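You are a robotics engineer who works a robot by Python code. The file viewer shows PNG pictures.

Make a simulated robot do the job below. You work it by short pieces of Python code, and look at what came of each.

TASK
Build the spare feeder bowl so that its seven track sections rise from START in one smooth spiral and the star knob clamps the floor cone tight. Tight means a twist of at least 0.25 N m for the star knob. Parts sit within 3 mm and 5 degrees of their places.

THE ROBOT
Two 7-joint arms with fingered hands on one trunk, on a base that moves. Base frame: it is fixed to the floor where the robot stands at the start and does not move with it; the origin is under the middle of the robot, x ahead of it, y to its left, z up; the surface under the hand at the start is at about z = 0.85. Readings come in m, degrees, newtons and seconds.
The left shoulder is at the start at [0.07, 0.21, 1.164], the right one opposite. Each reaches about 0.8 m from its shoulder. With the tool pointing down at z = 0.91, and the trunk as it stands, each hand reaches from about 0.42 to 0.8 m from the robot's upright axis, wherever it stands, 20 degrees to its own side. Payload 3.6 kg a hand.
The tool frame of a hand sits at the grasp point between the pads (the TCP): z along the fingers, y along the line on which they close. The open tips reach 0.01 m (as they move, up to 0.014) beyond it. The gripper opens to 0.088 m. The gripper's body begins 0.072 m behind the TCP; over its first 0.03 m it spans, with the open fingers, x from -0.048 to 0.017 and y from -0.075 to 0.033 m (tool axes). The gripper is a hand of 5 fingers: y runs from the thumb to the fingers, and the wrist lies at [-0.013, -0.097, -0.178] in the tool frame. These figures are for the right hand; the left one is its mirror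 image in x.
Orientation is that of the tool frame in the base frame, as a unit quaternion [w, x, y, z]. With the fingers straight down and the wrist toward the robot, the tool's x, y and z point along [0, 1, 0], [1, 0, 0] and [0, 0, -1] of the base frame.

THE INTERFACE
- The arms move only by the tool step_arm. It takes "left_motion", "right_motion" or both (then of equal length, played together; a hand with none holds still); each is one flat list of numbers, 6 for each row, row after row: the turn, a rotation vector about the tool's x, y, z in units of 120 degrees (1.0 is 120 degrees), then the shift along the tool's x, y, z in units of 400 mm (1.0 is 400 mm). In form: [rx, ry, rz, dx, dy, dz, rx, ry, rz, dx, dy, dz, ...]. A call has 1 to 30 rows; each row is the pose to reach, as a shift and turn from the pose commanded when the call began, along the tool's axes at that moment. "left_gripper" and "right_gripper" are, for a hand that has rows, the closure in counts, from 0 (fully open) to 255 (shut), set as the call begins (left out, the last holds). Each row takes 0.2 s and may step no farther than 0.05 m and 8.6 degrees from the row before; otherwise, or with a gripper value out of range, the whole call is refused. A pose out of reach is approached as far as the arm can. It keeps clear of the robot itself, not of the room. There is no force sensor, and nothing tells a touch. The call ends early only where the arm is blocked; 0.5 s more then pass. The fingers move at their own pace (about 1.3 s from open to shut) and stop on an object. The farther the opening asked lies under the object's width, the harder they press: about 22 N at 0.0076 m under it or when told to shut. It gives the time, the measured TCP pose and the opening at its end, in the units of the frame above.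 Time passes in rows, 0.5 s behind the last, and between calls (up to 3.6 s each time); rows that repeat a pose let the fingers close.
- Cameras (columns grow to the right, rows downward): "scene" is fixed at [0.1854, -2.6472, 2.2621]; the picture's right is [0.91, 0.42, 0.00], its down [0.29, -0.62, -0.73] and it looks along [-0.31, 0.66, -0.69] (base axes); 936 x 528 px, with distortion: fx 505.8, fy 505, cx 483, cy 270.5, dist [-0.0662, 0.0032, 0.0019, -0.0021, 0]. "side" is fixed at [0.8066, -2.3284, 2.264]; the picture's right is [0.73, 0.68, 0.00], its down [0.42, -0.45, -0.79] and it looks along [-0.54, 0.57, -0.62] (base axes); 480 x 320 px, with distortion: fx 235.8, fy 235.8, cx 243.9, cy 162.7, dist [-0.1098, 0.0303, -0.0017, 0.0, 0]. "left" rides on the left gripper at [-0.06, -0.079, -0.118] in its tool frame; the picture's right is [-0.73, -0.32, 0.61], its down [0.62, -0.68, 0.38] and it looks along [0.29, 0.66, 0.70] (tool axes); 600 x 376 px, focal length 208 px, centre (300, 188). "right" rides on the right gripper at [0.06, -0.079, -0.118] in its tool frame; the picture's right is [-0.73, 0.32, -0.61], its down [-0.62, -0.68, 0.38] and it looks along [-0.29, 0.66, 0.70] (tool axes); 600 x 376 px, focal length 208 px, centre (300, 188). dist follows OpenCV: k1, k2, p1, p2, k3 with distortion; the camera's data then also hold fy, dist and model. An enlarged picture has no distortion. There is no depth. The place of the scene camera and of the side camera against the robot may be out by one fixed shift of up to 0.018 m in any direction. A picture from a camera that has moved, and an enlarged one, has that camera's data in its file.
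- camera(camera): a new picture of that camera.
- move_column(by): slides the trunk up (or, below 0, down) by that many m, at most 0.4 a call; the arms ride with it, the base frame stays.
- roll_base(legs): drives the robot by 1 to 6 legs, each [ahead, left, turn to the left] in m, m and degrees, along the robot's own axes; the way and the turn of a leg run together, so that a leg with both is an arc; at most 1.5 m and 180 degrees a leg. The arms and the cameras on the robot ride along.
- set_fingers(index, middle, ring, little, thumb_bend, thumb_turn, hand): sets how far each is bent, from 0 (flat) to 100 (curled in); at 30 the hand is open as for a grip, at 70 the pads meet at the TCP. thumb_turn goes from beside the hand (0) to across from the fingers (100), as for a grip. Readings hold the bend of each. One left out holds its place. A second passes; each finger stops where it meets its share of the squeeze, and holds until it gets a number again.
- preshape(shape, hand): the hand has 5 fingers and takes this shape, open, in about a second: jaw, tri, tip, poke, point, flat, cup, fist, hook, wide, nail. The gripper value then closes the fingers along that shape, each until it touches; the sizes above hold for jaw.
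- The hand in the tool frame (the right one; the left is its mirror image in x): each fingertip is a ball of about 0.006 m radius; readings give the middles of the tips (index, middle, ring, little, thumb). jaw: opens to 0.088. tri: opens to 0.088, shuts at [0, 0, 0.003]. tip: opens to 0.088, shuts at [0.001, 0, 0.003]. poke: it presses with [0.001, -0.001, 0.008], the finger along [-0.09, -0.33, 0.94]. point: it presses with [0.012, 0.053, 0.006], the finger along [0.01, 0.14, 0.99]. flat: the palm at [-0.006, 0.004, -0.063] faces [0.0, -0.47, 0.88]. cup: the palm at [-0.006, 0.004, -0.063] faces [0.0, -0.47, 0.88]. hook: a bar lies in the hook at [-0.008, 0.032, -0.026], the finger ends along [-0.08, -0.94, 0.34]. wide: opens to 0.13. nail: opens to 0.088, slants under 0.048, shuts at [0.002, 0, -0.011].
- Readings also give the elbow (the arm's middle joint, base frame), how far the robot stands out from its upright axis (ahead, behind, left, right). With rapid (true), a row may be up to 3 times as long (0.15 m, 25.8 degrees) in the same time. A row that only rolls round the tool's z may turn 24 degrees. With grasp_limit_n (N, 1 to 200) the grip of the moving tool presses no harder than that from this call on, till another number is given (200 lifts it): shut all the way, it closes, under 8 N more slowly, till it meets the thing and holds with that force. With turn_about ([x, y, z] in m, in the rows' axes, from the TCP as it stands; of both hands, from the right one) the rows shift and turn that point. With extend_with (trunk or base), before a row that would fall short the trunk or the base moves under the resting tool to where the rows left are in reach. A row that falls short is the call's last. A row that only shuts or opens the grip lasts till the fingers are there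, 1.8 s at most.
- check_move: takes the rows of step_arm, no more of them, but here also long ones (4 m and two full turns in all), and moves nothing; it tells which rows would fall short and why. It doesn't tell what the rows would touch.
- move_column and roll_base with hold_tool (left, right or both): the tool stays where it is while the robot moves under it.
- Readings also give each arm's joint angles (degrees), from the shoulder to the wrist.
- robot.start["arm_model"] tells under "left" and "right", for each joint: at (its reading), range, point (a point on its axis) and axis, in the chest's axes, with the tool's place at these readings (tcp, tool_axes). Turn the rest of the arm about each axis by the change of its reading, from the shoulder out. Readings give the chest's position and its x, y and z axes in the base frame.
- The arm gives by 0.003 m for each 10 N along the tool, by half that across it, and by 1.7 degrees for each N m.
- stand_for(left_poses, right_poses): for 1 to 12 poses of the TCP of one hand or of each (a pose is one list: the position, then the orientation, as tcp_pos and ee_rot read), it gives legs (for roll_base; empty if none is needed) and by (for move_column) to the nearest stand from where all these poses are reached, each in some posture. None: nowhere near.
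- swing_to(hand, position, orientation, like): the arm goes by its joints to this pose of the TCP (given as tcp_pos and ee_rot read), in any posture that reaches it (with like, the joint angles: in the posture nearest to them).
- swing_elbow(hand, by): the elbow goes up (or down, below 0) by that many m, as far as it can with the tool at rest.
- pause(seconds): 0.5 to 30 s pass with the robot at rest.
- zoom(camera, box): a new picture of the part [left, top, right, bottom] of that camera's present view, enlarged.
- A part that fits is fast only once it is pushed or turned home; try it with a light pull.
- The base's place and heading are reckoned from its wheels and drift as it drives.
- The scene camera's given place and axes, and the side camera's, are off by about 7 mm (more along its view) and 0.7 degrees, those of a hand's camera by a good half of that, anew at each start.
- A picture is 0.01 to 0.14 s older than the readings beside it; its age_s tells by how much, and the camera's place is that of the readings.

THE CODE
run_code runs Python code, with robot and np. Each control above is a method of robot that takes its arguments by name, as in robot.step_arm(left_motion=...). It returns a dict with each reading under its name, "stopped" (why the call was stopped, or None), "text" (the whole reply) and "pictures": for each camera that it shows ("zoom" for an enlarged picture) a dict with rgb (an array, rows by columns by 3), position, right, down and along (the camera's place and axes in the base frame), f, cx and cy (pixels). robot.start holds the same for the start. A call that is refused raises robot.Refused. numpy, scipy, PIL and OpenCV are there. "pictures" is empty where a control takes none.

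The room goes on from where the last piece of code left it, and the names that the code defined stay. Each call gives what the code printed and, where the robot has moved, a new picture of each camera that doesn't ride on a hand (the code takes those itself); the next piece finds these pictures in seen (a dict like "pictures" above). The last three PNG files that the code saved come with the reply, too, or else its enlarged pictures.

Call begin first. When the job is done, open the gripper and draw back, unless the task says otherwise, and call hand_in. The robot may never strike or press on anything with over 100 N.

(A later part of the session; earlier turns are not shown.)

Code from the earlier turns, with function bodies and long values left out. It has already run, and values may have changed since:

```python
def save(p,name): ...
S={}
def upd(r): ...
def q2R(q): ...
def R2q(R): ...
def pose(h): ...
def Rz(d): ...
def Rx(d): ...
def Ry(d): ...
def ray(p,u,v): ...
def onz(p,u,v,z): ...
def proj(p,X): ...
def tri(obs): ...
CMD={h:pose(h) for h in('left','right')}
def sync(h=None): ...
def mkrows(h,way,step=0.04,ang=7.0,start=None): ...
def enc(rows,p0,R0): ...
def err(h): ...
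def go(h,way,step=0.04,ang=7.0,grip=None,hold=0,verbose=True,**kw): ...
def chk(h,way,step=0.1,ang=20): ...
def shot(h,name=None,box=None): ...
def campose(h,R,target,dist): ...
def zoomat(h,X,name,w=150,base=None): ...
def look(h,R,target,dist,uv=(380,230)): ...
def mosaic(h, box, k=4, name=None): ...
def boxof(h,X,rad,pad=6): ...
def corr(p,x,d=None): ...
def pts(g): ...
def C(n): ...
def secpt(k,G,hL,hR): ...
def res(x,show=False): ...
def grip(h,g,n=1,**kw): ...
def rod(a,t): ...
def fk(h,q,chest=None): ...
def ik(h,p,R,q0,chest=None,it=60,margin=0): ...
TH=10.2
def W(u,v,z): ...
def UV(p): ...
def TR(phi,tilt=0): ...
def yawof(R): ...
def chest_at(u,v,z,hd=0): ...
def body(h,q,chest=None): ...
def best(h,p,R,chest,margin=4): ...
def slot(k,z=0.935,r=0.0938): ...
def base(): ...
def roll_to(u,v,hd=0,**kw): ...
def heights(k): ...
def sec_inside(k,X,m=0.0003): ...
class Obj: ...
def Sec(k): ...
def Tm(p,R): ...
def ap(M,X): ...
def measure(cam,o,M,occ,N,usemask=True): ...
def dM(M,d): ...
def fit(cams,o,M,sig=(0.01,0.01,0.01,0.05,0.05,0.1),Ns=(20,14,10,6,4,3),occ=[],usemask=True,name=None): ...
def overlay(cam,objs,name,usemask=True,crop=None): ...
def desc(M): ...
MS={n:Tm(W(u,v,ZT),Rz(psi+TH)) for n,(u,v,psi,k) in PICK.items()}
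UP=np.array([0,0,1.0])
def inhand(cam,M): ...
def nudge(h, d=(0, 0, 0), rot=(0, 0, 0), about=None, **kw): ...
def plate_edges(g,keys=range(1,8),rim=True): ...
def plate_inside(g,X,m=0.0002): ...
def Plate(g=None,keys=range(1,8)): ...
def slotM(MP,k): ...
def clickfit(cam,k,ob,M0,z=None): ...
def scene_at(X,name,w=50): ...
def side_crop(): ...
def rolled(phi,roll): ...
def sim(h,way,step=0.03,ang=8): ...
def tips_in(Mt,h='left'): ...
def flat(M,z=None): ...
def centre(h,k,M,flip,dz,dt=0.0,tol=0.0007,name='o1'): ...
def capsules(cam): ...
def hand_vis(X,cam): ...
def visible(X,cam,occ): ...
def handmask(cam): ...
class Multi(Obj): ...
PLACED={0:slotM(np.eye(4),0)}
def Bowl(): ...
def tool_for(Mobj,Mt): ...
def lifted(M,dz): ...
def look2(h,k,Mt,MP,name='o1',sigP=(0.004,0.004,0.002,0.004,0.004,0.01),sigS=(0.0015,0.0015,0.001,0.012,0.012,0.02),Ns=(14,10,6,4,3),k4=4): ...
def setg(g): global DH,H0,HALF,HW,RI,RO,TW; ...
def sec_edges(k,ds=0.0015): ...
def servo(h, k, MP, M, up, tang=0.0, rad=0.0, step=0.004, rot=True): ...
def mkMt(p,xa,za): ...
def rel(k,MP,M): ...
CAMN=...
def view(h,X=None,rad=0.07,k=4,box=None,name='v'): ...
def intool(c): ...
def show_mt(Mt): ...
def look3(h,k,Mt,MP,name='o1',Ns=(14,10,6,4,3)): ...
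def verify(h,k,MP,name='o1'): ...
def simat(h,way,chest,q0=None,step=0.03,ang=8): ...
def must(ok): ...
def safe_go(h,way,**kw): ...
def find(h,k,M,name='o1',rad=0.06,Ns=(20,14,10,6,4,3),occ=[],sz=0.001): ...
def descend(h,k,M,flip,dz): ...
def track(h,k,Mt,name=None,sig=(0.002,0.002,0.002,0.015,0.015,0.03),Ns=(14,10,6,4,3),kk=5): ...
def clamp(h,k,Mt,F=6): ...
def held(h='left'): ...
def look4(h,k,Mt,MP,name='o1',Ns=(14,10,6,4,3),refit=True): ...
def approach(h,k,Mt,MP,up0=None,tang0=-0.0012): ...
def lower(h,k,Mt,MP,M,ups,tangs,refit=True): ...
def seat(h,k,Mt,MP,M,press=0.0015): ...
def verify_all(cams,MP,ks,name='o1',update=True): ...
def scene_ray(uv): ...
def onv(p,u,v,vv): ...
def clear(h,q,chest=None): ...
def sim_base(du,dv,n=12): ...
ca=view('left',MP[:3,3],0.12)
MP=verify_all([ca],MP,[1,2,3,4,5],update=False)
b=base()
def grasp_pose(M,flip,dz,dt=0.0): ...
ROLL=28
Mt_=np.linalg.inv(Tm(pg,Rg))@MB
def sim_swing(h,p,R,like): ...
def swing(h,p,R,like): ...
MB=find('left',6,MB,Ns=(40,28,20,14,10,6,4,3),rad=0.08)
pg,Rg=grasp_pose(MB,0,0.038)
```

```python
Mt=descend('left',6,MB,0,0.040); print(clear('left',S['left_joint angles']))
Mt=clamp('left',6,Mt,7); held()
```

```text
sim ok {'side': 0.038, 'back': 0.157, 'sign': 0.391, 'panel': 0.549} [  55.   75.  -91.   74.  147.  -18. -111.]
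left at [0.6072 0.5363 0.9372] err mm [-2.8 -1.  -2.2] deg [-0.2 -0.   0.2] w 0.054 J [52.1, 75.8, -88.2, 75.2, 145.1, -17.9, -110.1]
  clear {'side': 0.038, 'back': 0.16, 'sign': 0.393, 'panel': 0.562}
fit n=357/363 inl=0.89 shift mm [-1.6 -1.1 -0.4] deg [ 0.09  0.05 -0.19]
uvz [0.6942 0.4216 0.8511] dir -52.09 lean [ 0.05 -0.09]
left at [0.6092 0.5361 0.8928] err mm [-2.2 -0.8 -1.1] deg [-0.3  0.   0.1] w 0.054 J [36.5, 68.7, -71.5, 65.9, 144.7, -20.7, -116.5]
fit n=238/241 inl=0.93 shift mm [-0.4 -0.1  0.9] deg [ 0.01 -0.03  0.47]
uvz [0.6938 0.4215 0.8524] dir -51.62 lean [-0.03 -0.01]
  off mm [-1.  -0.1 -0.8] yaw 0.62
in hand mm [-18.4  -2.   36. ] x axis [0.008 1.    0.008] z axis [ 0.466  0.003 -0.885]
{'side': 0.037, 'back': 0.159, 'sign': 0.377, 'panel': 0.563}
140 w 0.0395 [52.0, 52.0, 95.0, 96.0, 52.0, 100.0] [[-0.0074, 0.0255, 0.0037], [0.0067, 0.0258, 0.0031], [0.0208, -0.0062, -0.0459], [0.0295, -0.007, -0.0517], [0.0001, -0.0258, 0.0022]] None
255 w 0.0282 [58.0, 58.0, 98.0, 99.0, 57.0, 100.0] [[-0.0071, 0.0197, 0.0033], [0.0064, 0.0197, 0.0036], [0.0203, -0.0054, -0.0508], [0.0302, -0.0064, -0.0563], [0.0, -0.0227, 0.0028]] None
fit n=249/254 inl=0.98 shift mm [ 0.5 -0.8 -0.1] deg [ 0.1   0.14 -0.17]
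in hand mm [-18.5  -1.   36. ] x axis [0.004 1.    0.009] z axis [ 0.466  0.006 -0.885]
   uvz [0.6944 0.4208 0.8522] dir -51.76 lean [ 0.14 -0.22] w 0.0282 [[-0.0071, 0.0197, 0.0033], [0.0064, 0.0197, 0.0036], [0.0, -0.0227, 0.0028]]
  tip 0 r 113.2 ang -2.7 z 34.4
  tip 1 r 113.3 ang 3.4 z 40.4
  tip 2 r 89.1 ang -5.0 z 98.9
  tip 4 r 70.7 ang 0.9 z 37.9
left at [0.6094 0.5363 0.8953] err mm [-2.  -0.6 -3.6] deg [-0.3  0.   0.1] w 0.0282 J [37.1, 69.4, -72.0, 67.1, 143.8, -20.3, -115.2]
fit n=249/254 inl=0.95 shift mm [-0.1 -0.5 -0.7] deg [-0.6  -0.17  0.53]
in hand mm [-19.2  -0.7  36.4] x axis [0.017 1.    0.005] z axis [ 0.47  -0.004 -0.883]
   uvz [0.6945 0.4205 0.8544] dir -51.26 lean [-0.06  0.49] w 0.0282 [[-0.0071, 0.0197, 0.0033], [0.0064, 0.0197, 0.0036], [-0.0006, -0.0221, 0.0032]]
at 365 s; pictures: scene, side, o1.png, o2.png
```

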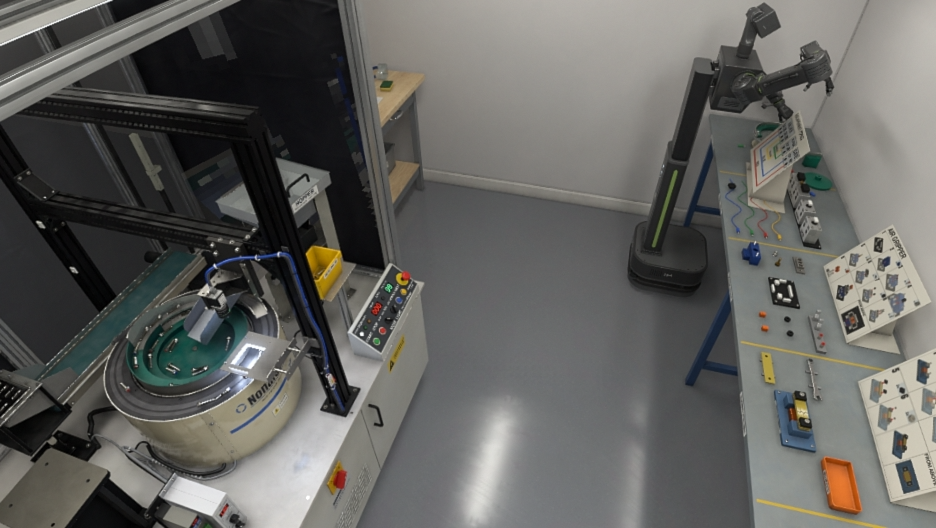

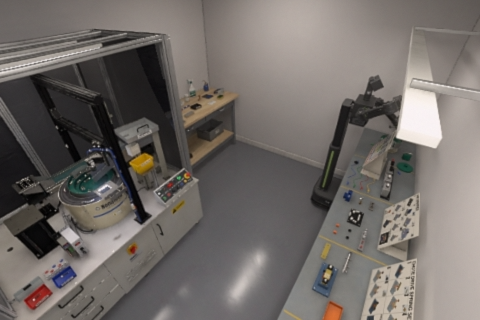

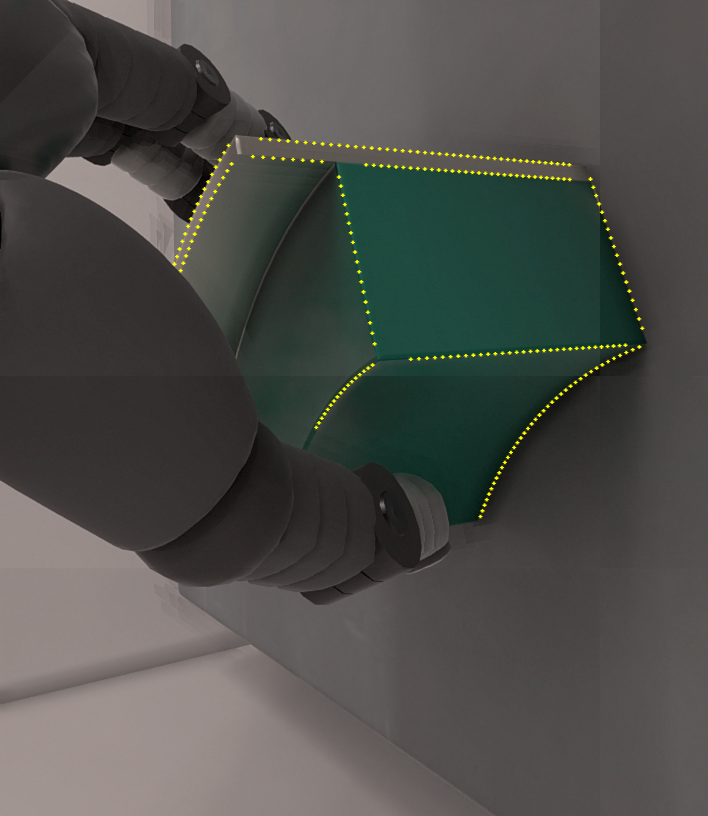

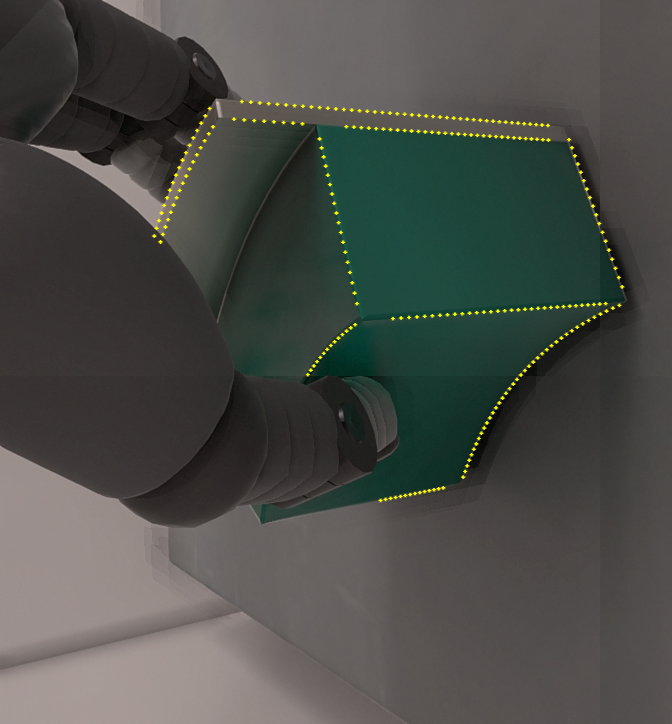

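```python
sync('left'); p,R=CMD['left']
safe_go('left',(p+W(0,-0.03,0.025),R),step=0.006); held(); Mt=track('left',6,Mt)
safe_go('left',(p+W(0,-0.05,0.16),R),step=0.007); held(); Mt=track('left',6,Mt)
safe_go('left',(p+W(-0.02,-0.24,0.16),Rz(-25)@R),step=0.012,ang=3); held()
b=base()
if sim_base(-0.06,0)>0.03:
    r=roll_to(b[0]-0.06,b[1],b[2]); held(); Mt=track('left',6,Mt)
    Mt,MP,M,nb=approach('left',6,Mt,MP,up0=0.084)
```

```text
sim ok {'side': 0.052, 'back': 0.158, 'sign': 0.382, 'panel': 0.532} [  45.   73.  -82.   77.  135.  -15. -102.]
left at [0.6159 0.5057 0.9229] err mm [ 1.1 -1.3  2.4] deg [ 0.2 -0.1  0.1] w 0.0282 J [45.7, 73.9, -82.0, 78.6, 132.6, -14.1, -99.3]
  clear {'side': 0.069, 'back': 0.16, 'sign': 0.389, 'panel': 0.53}
fit n=252/254 inl=0.94 shift mm [ 0.4 -0.1  0. ] deg [-0.03 -0.29  0.07]
in hand mm [-18.9  -0.4  36.5] x axis [0.02  1.    0.002] z axis [ 0.467 -0.008 -0.884]
   uvz [0.6958 0.3891 0.8818] dir -51.13 lean [-0.46  0.39] w 0.0282 [[-0.0071, 0.0197, 0.0033], [0.0064, 0.0197, 0.0036], [-0.0006, -0.0221, 0.0032]]
sim ok {'side': 0.058, 'back': 0.158, 'sign': 0.378, 'panel': 0.527} [ 71.  86. -91.  97. 100. -26. -60.]
left at [0.618  0.4855 1.0567] err mm [-0.4 -1.8  1.2] deg [ 0.2 -0.1  0.1] w 0.0268 J [66.4, 86.6, -86.1, 98.7, 97.8, -26.4, -57.9]
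  clear {'side': 0.057, 'back': 0.161, 'sign': 0.376, 'panel': 0.529}
fit n=265/268 inl=0.95 shift mm [-0.2 -0.1 -0.4] deg [-0.1   0.74  0.54]
in hand mm [-19.3  -0.4  36.7] x axis [0.025 1.    0.012] z axis [ 0.477 -0.001 -0.879]
   uvz [0.6941 0.3687 1.0152] dir -50.58 lean [0.28 0.49] w 0.0268 [[-0.0069, 0.0204, 0.0029], [0.0079, 0.0191, 0.0038], [-0.0016, -0.0207, 0.0029]]
sim ok {'side': 0.058, 'back': 0.162, 'sign': 0.196, 'panel': 0.348} [ 67.  76. -87. 115.  84. -30. -51.]
left at [0.6337 0.2962 1.0563] err mm [ 1.4 -0.6  0.8] deg [0.3 0.3 0. ] w 0.027 J [70.6, 76.5, -89.7, 116.1, 83.5, -30.7, -49.6]
  clear {'side': 0.071, 'back': 0.189, 'sign': 0.193, 'panel': 0.346}
{'lside': 0.071, 'lback': 0.189, 'lsign': 0.175, 'lpanel': 0.346, 'rside': 0.593, 'rback': 0.243, 'rsign': 0.13, 'rpanel': 0.352}
base [ 0.1283 -0.0832  0.4   ] None out [0.518, 0.267, 0.569, 0.425] chest z 1.3334
fit n=253/258 inl=0.94 shift mm [0.1 0.4 0. ] deg [ 0.41  0.06 -0.76]
in hand mm [-19.1  -0.8  36.8] x axis [0.01  1.    0.013] z axis [ 0.476  0.006 -0.879]
   uvz [0.6185 0.1801 1.013 ] dir -76.28 lean [ 0.98 -0.32] w 0.027 [[-0.0072, 0.0192, 0.0029], [0.0079, 0.0191, 0.0038], [0.0008, -0.0212, 0.0032]]
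sim ok {'side': 0.075, 'back': 0.252, 'sign': 0.079, 'panel': 0.237} [ 61.  62. -95. 112.  67. -22. -47.]
sim ok {'side': 0.075, 'back': 0.252, 'sign': 0.079, 'panel': 0.253} [ 70.  67. -91. 121.  75. -32. -45.]
left at [0.5664 0.1848 1.0473] err mm [-1.2 -1.   0.9] deg [-0.1  0.   0. ] w 0.027 J [68.4, 67.2, -89.6, 121.8, 74.8, -32.4, -45.5]
  clear {'side': 0.09, 'back': 0.281, 'sign': 0.078, 'panel': 0.255}
fit n=253/257 inl=0.99 shift mm [-0.2 -0.1 -0.2] deg [-0.02  0.39  0.01]
in hand mm [-19.4  -0.7  36.9] x axis [0.01  1.    0.012] z axis [ 0.482  0.006 -0.876]
   uvz [0.5908 0.0822 1.0056] dir -89.55 lean [ 0.25 -0.21] w 0.027 [[-0.0072, 0.0192, 0.0029], [0.0079, 0.0191, 0.0038], [0.0008, -0.0212, 0.0032]]
fit n=627/641 inl=0.85 shift mm [ 0.4 -1.8  0. ] deg [ 0.04 -0.21 -0.67]
fit n=253/257 inl=0.98 shift mm [ 0. -0. -0.] deg [-0.01  0.01 -0.  ]
in hand mm [-19.4  -0.7  36.9] x axis [0.01  1.    0.012] z axis [ 0.482  0.006 -0.876]
plate uvz [0.592 0.174 0.922] dir 179.75 lean [-0.21 -0.04] w 0.027
REL rad,tang,up mm [-0.83 -0.55 83.64] rot deg [-0.47  0.17  0.69]
at 379 s; pictures: scene, side, o1.png
```

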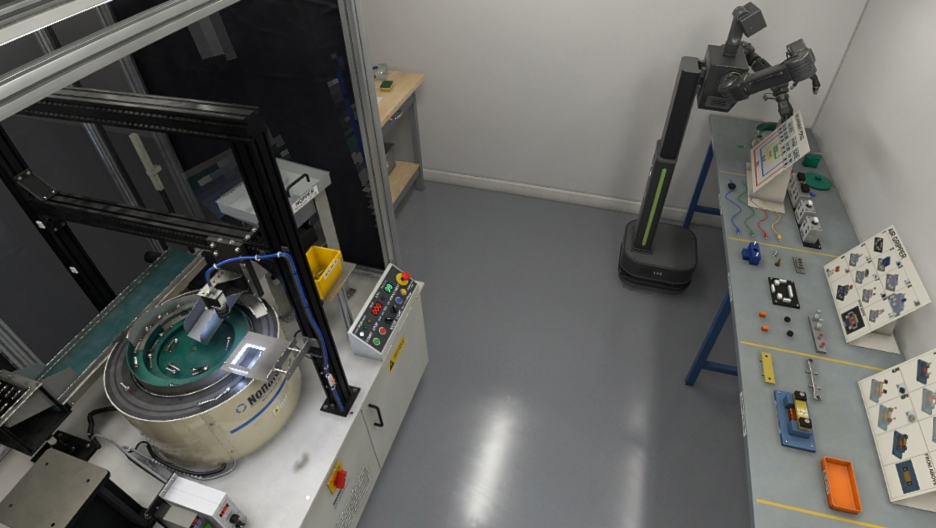

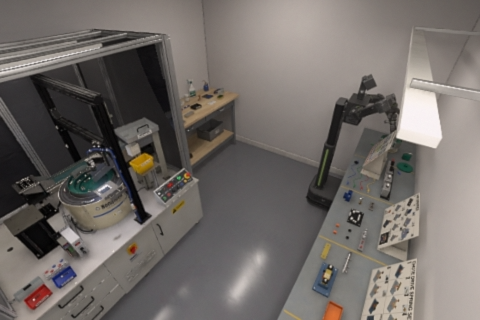

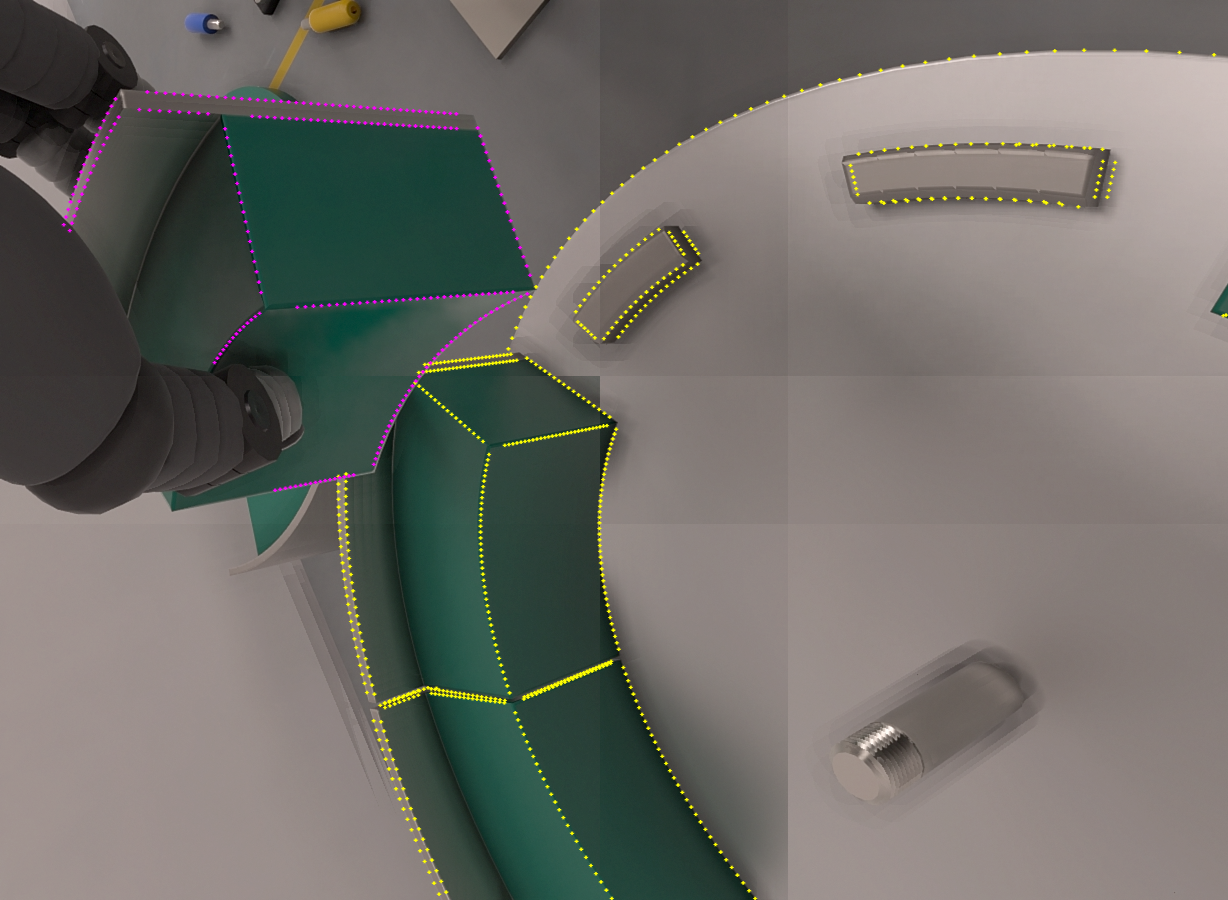

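```python
PLACED[5]=slotM(np.eye(4),5)@Tm([0.0002,-0.0005,0],np.eye(3))
Mt,MP,M=lower('left',6,Mt,MP,M,[0.067,0.04,0.017,0.0085,0.0072,0.003],[-0.0025,-0.002,-0.0015,-0.0006,-0.0003,-0.0002])
```

```text
left at [0.5641 0.1842 1.0322] err mm [-1.4 -0.5  2.5] deg [ 0.1 -0.2  0.3] w 0.0269 J [66.2, 66.7, -90.4, 121.1, 71.9, -30.2, -45.5]
fit n=603/612 inl=0.83 shift mm [ 0.3 -0.2  0. ] deg [ 0.2  -0.03  0.4 ]
fit n=255/257 inl=0.97 shift mm [-0.3  0.5  0. ] deg [ 0.24  0.02 -0.45]
in hand mm [-19.7  -1.2  36.7] x axis [0.001 1.    0.012] z axis [ 0.482  0.01  -0.876]
plate uvz [0.5923 0.1738 0.922 ] dir -179.85 lean [-0.23 -0.24] w 0.0269
REL rad,tang,up mm [-1.6  -3.64 68.89] rot deg [ 0.22  0.24 -0.6 ]
left at [0.5674 0.1837 1.0033] err mm [-0.2 -0.1  2.5] deg [ 0.2 -0.2  0.1] w 0.0268 J [62.7, 64.5, -91.2, 117.7, 68.3, -27.1, -44.7]
fit n=516/522 inl=0.83 shift mm [0.8 0.1 0.7] deg [-0.03  0.04 -0.05]
fit n=254/257 inl=0.98 shift mm [-0.3 -0.3 -0.2] deg [-0.54 -0.09  0.79]
in hand mm [-20.   -0.9  36.8] x axis [0.018 1.    0.01 ] z axis [ 0.481  0.    -0.877]
plate uvz [0.5931 0.174  0.9227] dir -179.90 lean [-0.2  -0.22] w 0.0268
REL rad,tang,up mm [ 0.18 -1.81 39.08] rot deg [ 0.1  -0.47  0.67]
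left at [0.5667 0.1841 0.9802] err mm [-1.4  0.3  1.5] deg [-0.1 -0.1 -0.1] w 0.0268 J [62.3, 62.9, -94.0, 114.6, 69.3, -24.4, -47.7]
fit n=454/458 inl=0.82 shift mm [-1.   0.1 -1.2] deg [0.03 0.02 0.01]
fit n=254/257 inl=0.98 shift mm [ 0.1 -0.1 -0. ] deg [-0.09 -0.13  0.11]
in hand mm [-20.   -0.9  36.9] x axis [0.021 1.    0.01 ] z axis [ 0.479 -0.001 -0.878]
plate uvz [0.5921 0.1741 0.9215] dir -179.89 lean [-0.17 -0.25] w 0.0268
REL rad,tang,up mm [-0.26 -1.56 17.2 ] rot deg [ 0.01 -0.35 -0.14]
left at [0.5681 0.1844 0.9725] err mm [-1.   0.9  2.5] deg [-0.4 -0.1 -0.3] w 0.0268 J [61.6, 62.3, -94.3, 113.4, 69.0, -23.5, -48.1]
fit n=432/440 inl=0.83 shift mm [0.8 0.2 0.5] deg [ 0.05 -0.05 -0.03]
fit n=254/257 inl=1.00 shift mm [-0.1  0.   0. ] deg [-0.04  0.08  0.02]
in hand mm [-20.   -0.9  36.8] x axis [0.021 1.    0.01 ] z axis [ 0.48  -0.002 -0.877]
plate uvz [0.5928 0.1743 0.922 ] dir -179.91 lean [-0.22 -0.3 ] w 0.0268
REL rad,tang,up mm [-0.04 -0.93  9.08] rot deg [-0.13 -0.44 -0.09]
left at [0.5691 0.1827 0.9701] err mm [-0.7 -0.9  1.9] deg [-0.4 -0.1 -0.2] w 0.0268 J [61.3, 61.9, -94.3, 113.1, 68.7, -23.3, -48.0]
fit n=426/433 inl=0.87 shift mm [-0.1 -1.2 -0.4] deg [-0.01 -0.02  0.09]
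fit n=254/257 inl=1.00 shift mm [ 0.1  0.1 -0. ] deg [ 0.19 -0.08 -0.04]
in hand mm [-19.9  -1.   36.9] x axis [0.019 1.    0.012] z axis [ 0.479  0.002 -0.878]
plate uvz [0.5927 0.1731 0.9217] dir -179.82 lean [-0.24 -0.3 ] w 0.0268
REL rad,tang,up mm [ 0.54 -0.25  7.  ] rot deg [-0.06 -0.27 -0.12]
left at [0.568  0.1833 0.9653] err mm [-1.7 -0.9  1.1] deg [-0.4 -0.1 -0.3] w 0.0271 J [61.0, 61.7, -94.5, 112.5, 69.0, -22.9, -48.6]
fit n=428/438 inl=0.83 shift mm [-1.1  0.  -1.1] deg [-0.01  0.   -0.09]
fit n=265/267 inl=0.99 shift mm [-0.1 -0.2  0.1] deg [-0.11  0.41  0.55]
in hand mm [-20.   -0.8  36.7] x axis [0.028 0.999 0.015] z axis [ 0.485 -0.001 -0.874]
plate uvz [0.5916 0.1732 0.9206] dir -179.90 lean [-0.24 -0.29] w 0.0271
REL rad,tang,up mm [-0.   -0.14  3.34] rot deg [-0.47 -0.34  0.41]
at 387 s; pictures: scene, side, o1.png
```

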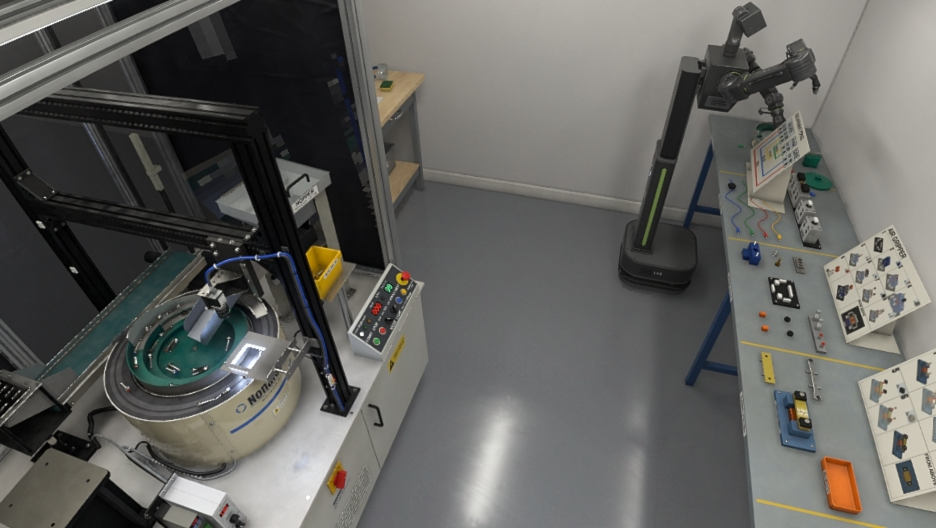

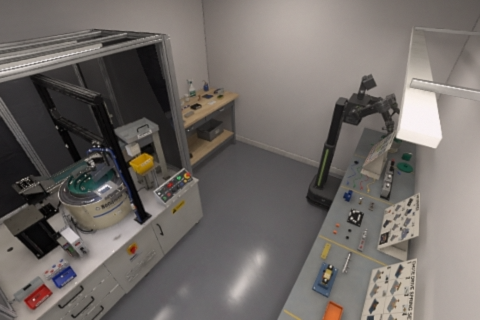

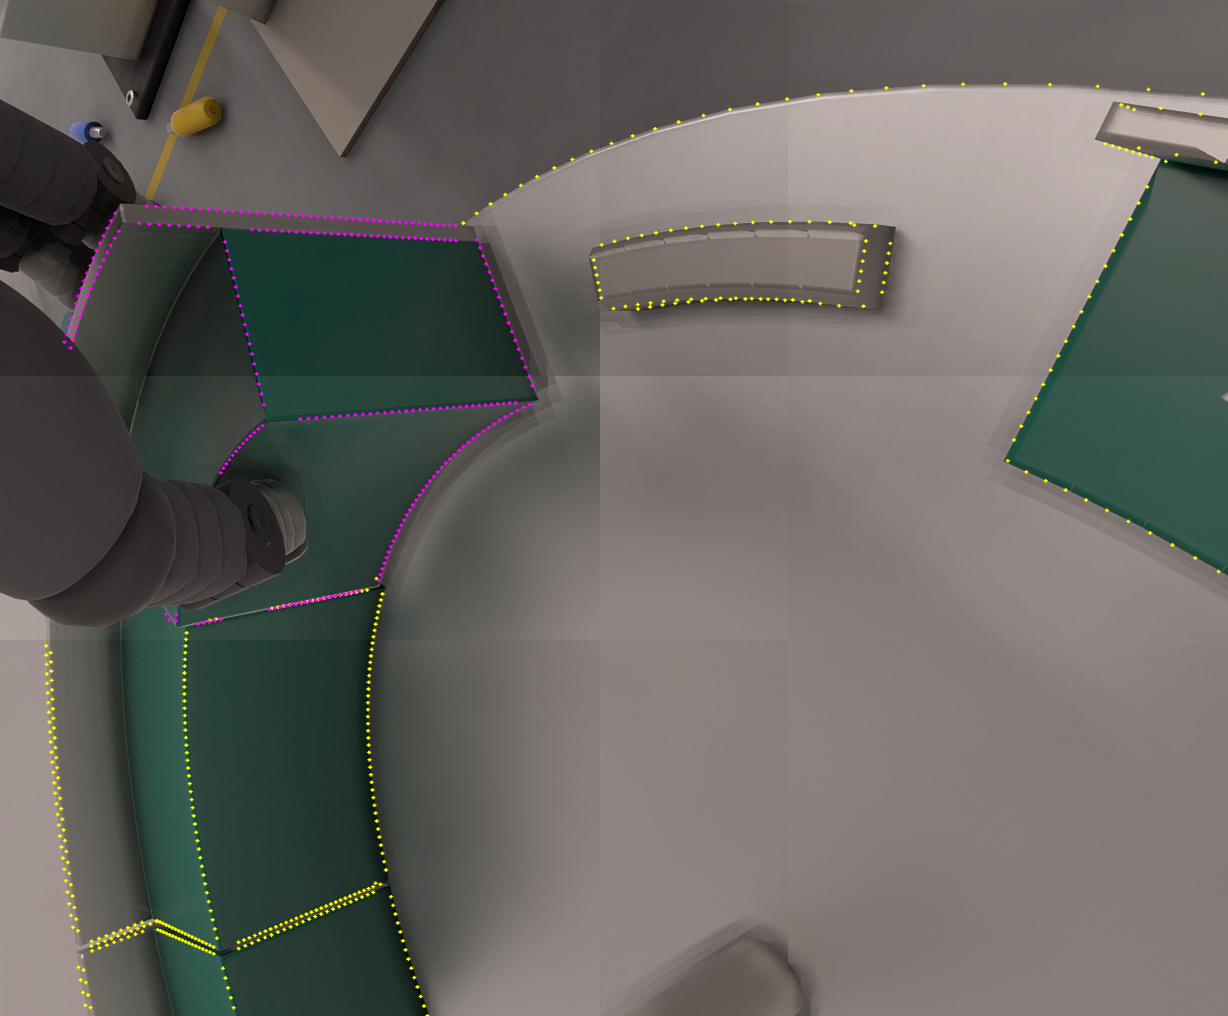

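```python
MP=seat('left',6,Mt,flat(MP,MP[2,3]),M,press=0.002)
PLACED[6]=slotM(np.eye(4),6)
sync('left'); safe_go('left',(W(0.58,0.20,1.09),TR(-70)))
cb=view('left',MP[:3,3],0.12)
safe_go('left',(W(0.55,0.25,1.09),TR(-10)))
ca=view('left',MP[:3,3],0.12)
MP=verify_all([cb,ca],MP,[1,2,3,4,5,6])
```

```text
left at [0.5687 0.1836 0.9631] err mm [-1.  -0.6  3.8] deg [-0.4 -0.3 -0.2] w 0.0273 J [60.5, 61.3, -94.6, 111.9, 68.6, -22.4, -48.5]
fit n=423/432 inl=0.85 shift mm [1.  0.5 1.5] deg [ 0.17 -0.12  0.02]
fit n=259/259 inl=0.99 shift mm [0.4 0.4 1.1] deg [ 0.26 -0.38 -0.  ]
in hand mm [-19.2  -1.2  36. ] x axis [0.026 0.999 0.019] z axis [ 0.48   0.004 -0.878]
plate uvz [0.5926 0.1737 0.922 ] dir -179.88 lean [-0.12 -0.17] w 0.0273
REL rad,tang,up mm [-0.08  0.08  0.54] rot deg [ 0.16 -0.01  0.5 ]
115 w 0.0496 [48.0, 48.0, 96.0, 97.0, 46.0, 100.0] [[-0.0069, 0.0298, 0.0045], [0.0069, 0.0301, 0.0042], [0.0212, -0.0061, -0.0475], [0.0312, -0.006, -0.0535], [0.0003, -0.0315, 0.0033]] None
left at [0.5678 0.1823 1.0059] err mm [-1.9 -1.9  1.6] deg [-0.4 -0.1 -0.2] w 0.0496 J [64.4, 64.4, -92.2, 117.2, 71.5, -27.5, -47.5]
left at [0.5679 0.1839 1.0312] err mm [-1.8 -0.3  1.9] deg [-0.4 -0.1 -0.3] w 0.0496 J [66.8, 65.8, -90.7, 119.9, 73.6, -30.6, -46.9]
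sim ok {'side': 0.072, 'back': 0.257, 'sign': 0.102, 'panel': 0.273} [ 76.  76. -86. 107. 112. -55. -50.]
left at [0.5333 0.2982 1.0893] err mm [-2.1 -1.3 -0.7] deg [ 0.2 -0.2  0.4] w 0.0496 J [73.5, 76.9, -82.9, 108.7, 109.9, -54.9, -47.8]
  clear {'side': 0.069, 'back': 0.261, 'sign': 0.2, 'panel': 0.381}
sim ok {'side': 0.054, 'back': 0.259, 'sign': 0.209, 'panel': 0.387} [ 72.  92. -87. 130.  57. -48.  40.]
left at [0.4969 0.3426 1.0917] err mm [-0.1 -0.8  1.7] deg [ 0.2 -0.1  0.4] w 0.0496 J [69.4, 91.9, -83.6, 131.0, 56.7, -48.5, 41.4]
  clear {'side': 0.055, 'back': 0.285, 'sign': 0.248, 'panel': 0.449}
fit n=1767/1772 inl=0.81 shift mm [ 0.1 -0.1  0.2] deg [-0.03 -0.14  0.15]
fit n=380/380 inl=0.77 shift mm [ 0.1  0.1 -0.8] deg [ 0.02 -0.07 -0.03]
fit n=2113/2123 inl=0.87 shift mm [1.2 0.4 0.8] deg [-0.1   0.06  0.09]
fit n=394/395 inl=0.87 shift mm [ 0.1  0.1 -0.4] deg [ 0.06 -0.   -0.04]
1 fit n=495/501 inl=0.87 s REL rad,tang,up mm [0.18 0.74 0.39] rot deg [ 0.   -0.19 -0.28]
2 fit n=472/472 inl=0.89 s REL rad,tang,up mm [-0.3   0.34  0.27] rot deg [-0.27  0.25 -0.14]
3 fit n=412/415 inl=0.97 s REL rad,tang,up mm [0.24 0.18 0.09] rot deg [ 0.25 -0.08  0.43]
4 fit n=430/432 inl=0.96 s REL rad,tang,up mm [-0.13 -0.61  0.46] rot deg [ 0.04 -0.17  0.22]
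5 fit n=548/548 inl=0.97 s REL rad,tang,up mm [-0.06 -0.62  0.61] rot deg [ 0.13  0.28 -0.04]
6 fit n=725/738 inl=0.97 s REL rad,tang,up mm [-0.08  0.13  1.14] rot deg [-0.14  0.27  0.42]
uvz [0.5939 0.1742 0.9222] dir -179.83 lean [0.06 0.04]
at 397 s; pictures: scene, side, o1.png, o1raw.png
```

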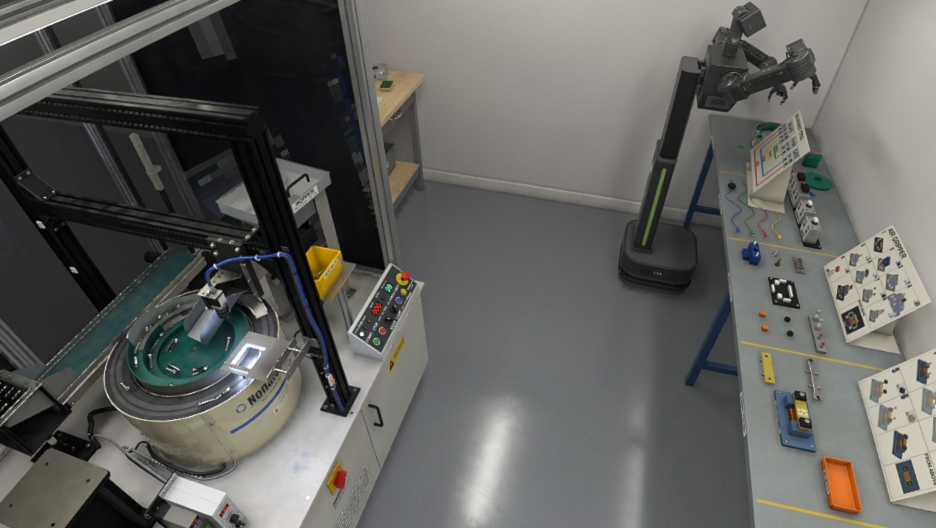

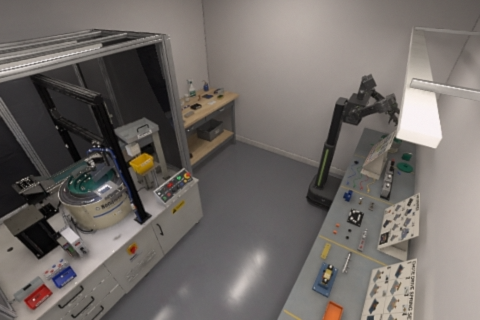

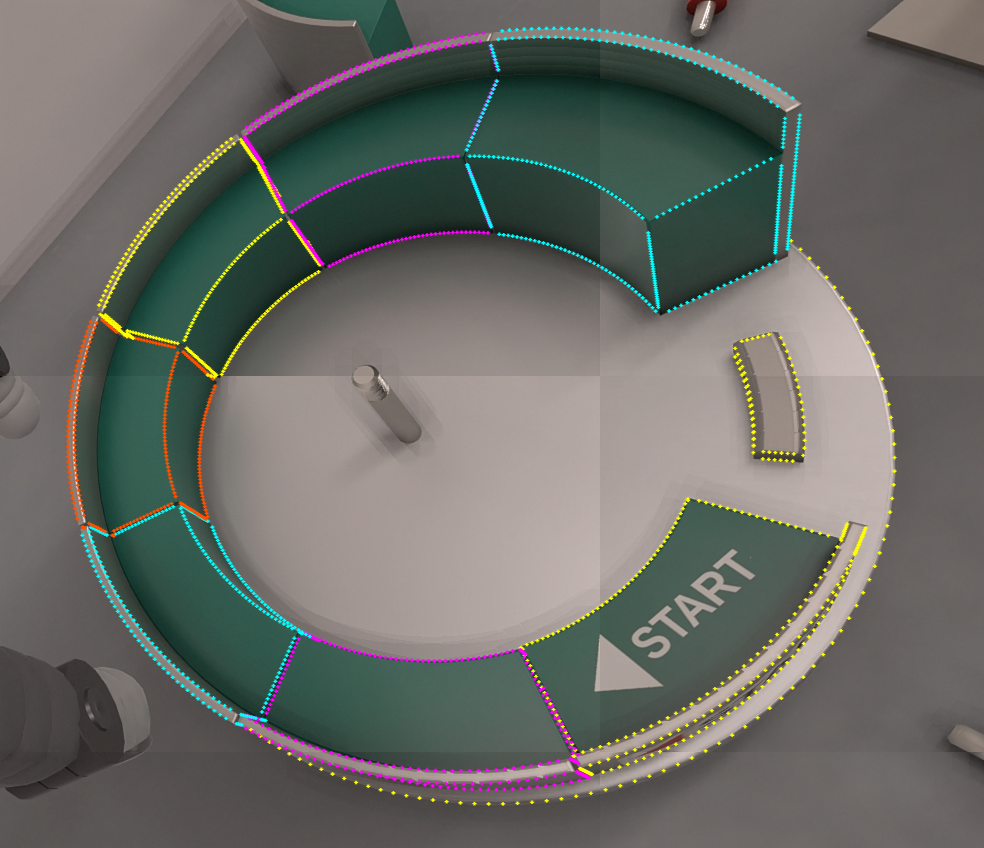

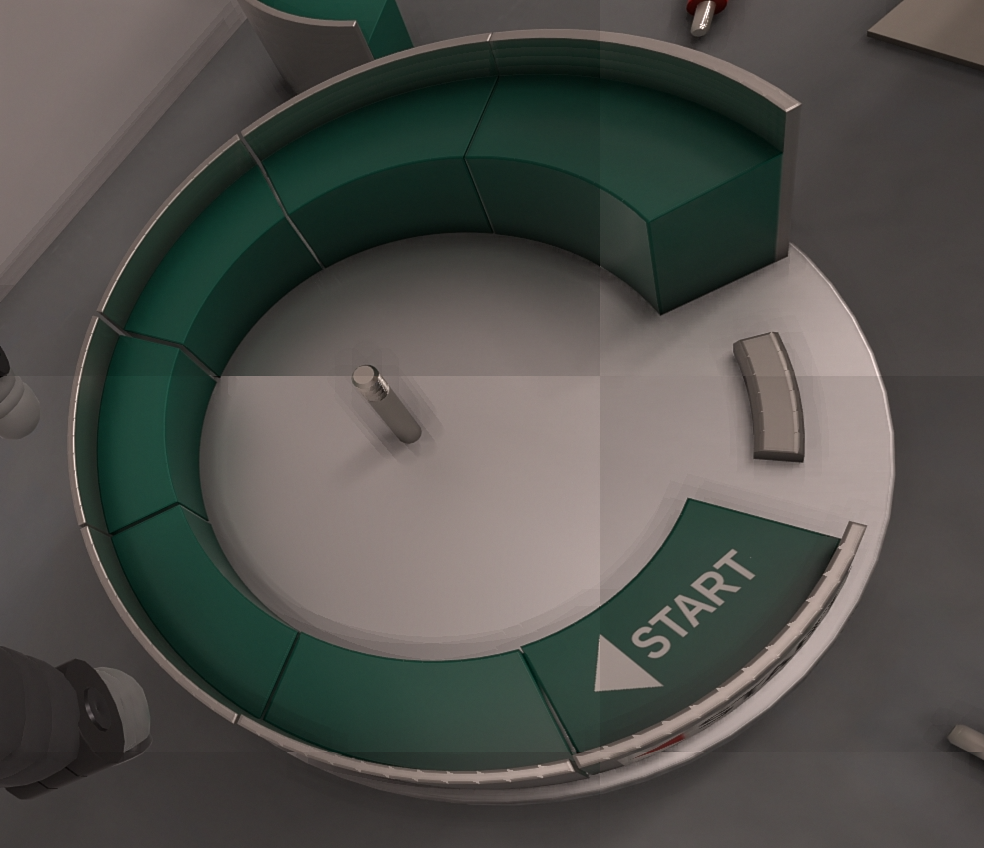

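```python
ROLL=0; MF=MS['F'].copy(); pg,Rg=grasp_pose(MF,180,0.05)
safe_go('left',(W(0.63,0.17,1.10),TR(-70)))
if sim_base(0.095,0)>0.03:
    r=roll_to(0.225,-0.085,0)
    grip('left',100)
    safe_go('left',(pg+W(-0.005,0.01,0.14),Rg))
    MF=find('left',7,MF,Ns=(40,28,20,14,10,6,4,3),rad=0.08,occ=[(Bowl(),MP)]); shot('left','s1')
    pg,Rg=grasp_pose(MF,180,0.05); sim('left',(pg,Rg)); r=chk('left',(pg,Rg)); print('camera',UV(pg+Rg@CAMN['left'][0]))
```

```text
sim ok {'side': 0.056, 'back': 0.207, 'sign': 0.18, 'panel': 0.353} [ 74.  65. -79.  98. 108. -59. -46.]
left at [0.5914 0.2781 1.101 ] err mm [ 1.5 -0.8  1. ] deg [ 0.6 -0.1  0.3] w 0.0496 J [79.1, 66.3, -85.3, 99.7, 109.6, -57.1, -45.2]
  clear {'side': 0.092, 'back': 0.209, 'sign': 0.178, 'panel': 0.353}
{'lside': 0.092, 'lback': 0.114, 'lsign': 0.178, 'lpanel': 0.353, 'rside': 0.592, 'rback': 0.206, 'rsign': 0.13, 'rpanel': 0.353}
base [ 0.2248 -0.0883  0.3   ] None out [0.556, 0.267, 0.546, 0.426] chest z 1.3311
100 w 0.0545 [46.0, 45.0, 95.0, 96.0, 45.0, 100.0] [[-0.0062, 0.0328, 0.0044], [0.0075, 0.0335, 0.004], [0.021, -0.0064, -0.0458], [0.0308, -0.0066, -0.0521], [0.0001, -0.0332, 0.0032]] None
sim ok {'side': 0.11, 'back': 0.047, 'sign': 0.184, 'panel': 0.241} [ 75.  40. -86.  76. 113. -61. -62.]
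left at [0.7567 0.1921 1.0428] err mm [0.2 2.  1.3] deg [-0.1 -0.1  0.2] w 0.0547 J [74.4, 40.2, -85.5, 77.3, 111.9, -60.7, -61.9]
  clear {'side': 0.189, 'back': 0.05, 'sign': 0.182, 'panel': 0.242}
fit n=316/316 inl=0.92 shift mm [1.1 1.2 1.9] deg [-0.01 -0.04  0.57]
uvz [0.7843 0.043  0.8534] dir 92.37 lean [-0.04  0.01]
sim ok {'side': 0.199, 'back': 0.042, 'sign': 0.187, 'panel': 0.219} [ 61.  28. -85.  54. 114. -54. -79.]
every row is in reach
left fingertips at the last pose, as now bent (base frame): [[0.764, 0.149, 0.899], [0.778, 0.152, 0.899], [0.783, 0.193, 0.949], [0.793, 0.197, 0.955], [0.757, 0.215, 0.9]]
camera [0.721  0.12   1.0223]
at 404 s; pictures: scene, side, o1.png, s1.png
```

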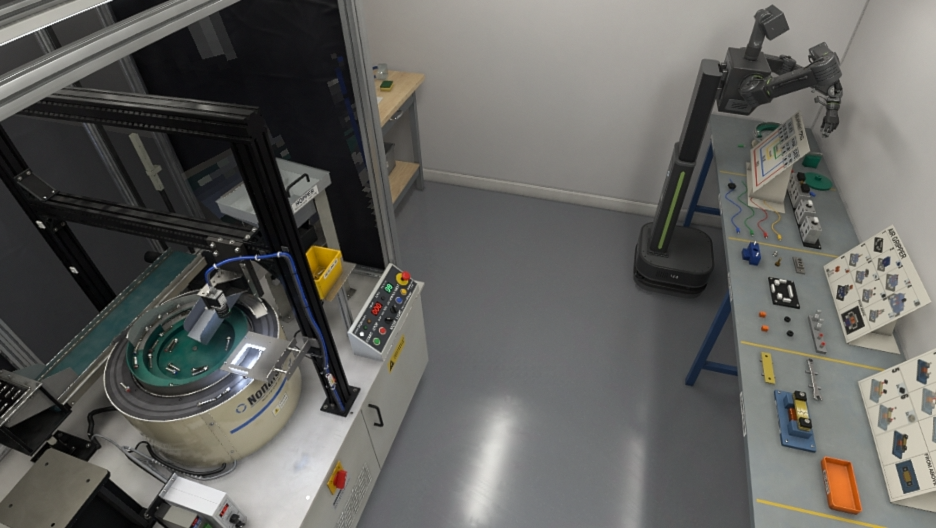

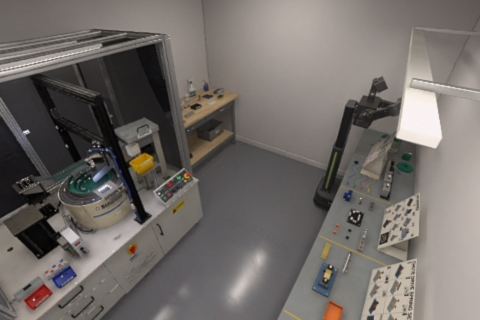

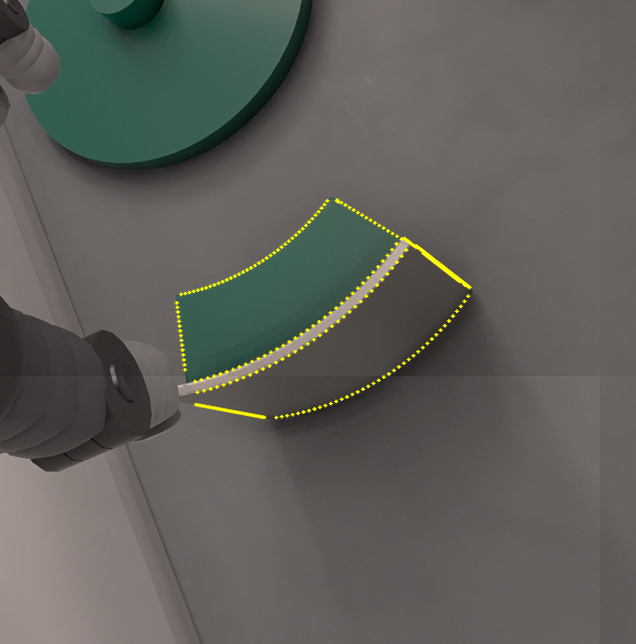

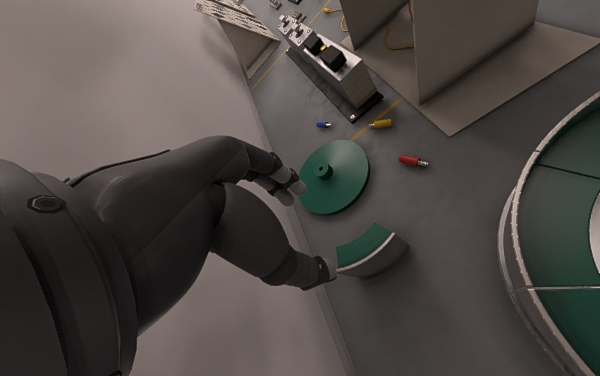

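```python
Mt=descend('left',7,MF,180,0.049); print(clear('left',S['left_joint angles']))
Mt=clamp('left',7,Mt,6.5); held()
upd(robot.pause(seconds=3)); Mt=track('left',7,Mt,'o2')
```

```text
sim ok {'side': 0.197, 'back': 0.042, 'sign': 0.187, 'panel': 0.221} [ 65.  32. -86.  63. 112. -55. -72.]
left at [0.7642 0.1795 0.9452] err mm [ 0.2 -3.  -2.4] deg [-0.1  0.1 -0.4] w 0.0547 J [66.1, 32.7, -87.1, 64.6, 112.7, -55.0, -71.8]
  clear {'side': 0.223, 'back': 0.044, 'sign': 0.201, 'panel': 0.218}
fit n=173/213 inl=0.81 shift mm [-0.2 -1.2  0.8] deg [ 0.1   0.   -0.26]
uvz [0.7841 0.0418 0.8524] dir 92.11 lean [-0.  -0.1]
left at [0.7636 0.1829 0.9033] err mm [-0.2 -1.2 -1.5] deg [-0.1  0.1 -0.1] w 0.0547 J [61.3, 29.1, -85.3, 56.6, 112.9, -54.0, -77.9]
fit n=165/180 inl=0.84 shift mm [ 0.6 -1.2  0.3] deg [ 0.01 -0.02  0.09]
uvz [0.7847 0.0405 0.8518] dir 92.20 lean [-0.02 -0.01]
  off mm [ 0.7 -3.  -2.5] yaw -0.23
fit n=150/169 inl=0.87 shift mm [ 0.2  0.6 -0.4] deg [ 0.01 -0.02 -0.11]
uvz [0.7849 0.0411 0.8511] dir 92.10 lean [-0.02 -0.01]
  off mm [ 0.4  0.8 -0.2] yaw 0.24
in hand mm [ 0.6  0.5 49.2] x axis [-0.004 -1.    -0.002] z axis [-0.005  0.002 -1.   ]
{'side': 0.245, 'back': 0.043, 'sign': 0.202, 'panel': 0.216}
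140 w 0.0394 [52.0, 52.0, 95.0, 96.0, 52.0, 100.0] [[-0.0075, 0.026, 0.0039], [0.0069, 0.0264, 0.0026], [0.021, -0.0064, -0.0458], [0.0308, -0.0066, -0.0521], [0.0006, -0.0264, 0.002]] None
255 w 0.0307 [57.0, 58.0, 98.0, 99.0, 56.0, 100.0] [[-0.0071, 0.0195, 0.003], [0.0066, 0.0203, 0.0025], [0.0212, -0.0061, -0.0504], [0.0303, -0.007, -0.0543], [0.0004, -0.0224, 0.0026]] None
fit n=152/157 inl=0.95 shift mm [-0.4 -0.1  1.2] deg [0.41 0.01 0.04]
in hand mm [ 0.3  0.5 48. ] x axis [-0.005 -1.    -0.009] z axis [-0.005  0.009 -1.   ]
   uvz [0.7848 0.0412 0.8521] dir 92.14 lean [-0.01 -0.42] w 0.0303 [[-0.0071, 0.0195, 0.003], [0.0071, 0.02, 0.0031], [0.0004, -0.0224, 0.0026]]
  tip 0 r 74.4 ang 5.6 z 45.2
  tip 1 r 73.8 ang -5.4 z 45.1
  tip 2 r 100.7 ang -12.3 z 102.9
  tip 4 r 115.9 ang -0.2 z 45.2
left at [0.765  0.1808 0.9041] err mm [-0.  -0.5 -3.2] deg [-0.1  0.2 -0.4] w 0.0301 J [61.4, 28.5, -85.2, 56.2, 112.8, -54.4, -78.0]
fit n=202/203 inl=0.80 shift mm [-0.8  0.2 -0.4] deg [ 0.19  1.6  -1.1 ]
in hand mm [-0.5  0.3 48.5] x axis [ 0.015 -1.    -0.013] z axis [ 0.023  0.013 -1.   ]
   uvz [0.7841 0.0418 0.8559] dir 91.02 lean [ 1.58 -0.62] w 0.0299 [[-0.0071, 0.0195, 0.003], [0.0071, 0.02, 0.0031], [0.0015, -0.0222, 0.0015]]
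fit n=157/157 inl=0.97 shift mm [ 0.4  0.7 -0.1] deg [ 0.9  -1.4   1.81]
in hand mm [-0.1 -0.4 48.6] x axis [-0.017 -0.999 -0.028] z axis [-0.001  0.028 -1.   ]
   uvz [0.7845 0.0426 0.8556] dir 92.85 lean [ 0.21 -1.49] w 0.0292 [[-0.0076, 0.0216, 0.0035], [0.0071, 0.02, 0.0031], [-0.0006, -0.0225, 0.002]]
at 418 s; pictures: scene, side, o1.png, o2.png
```

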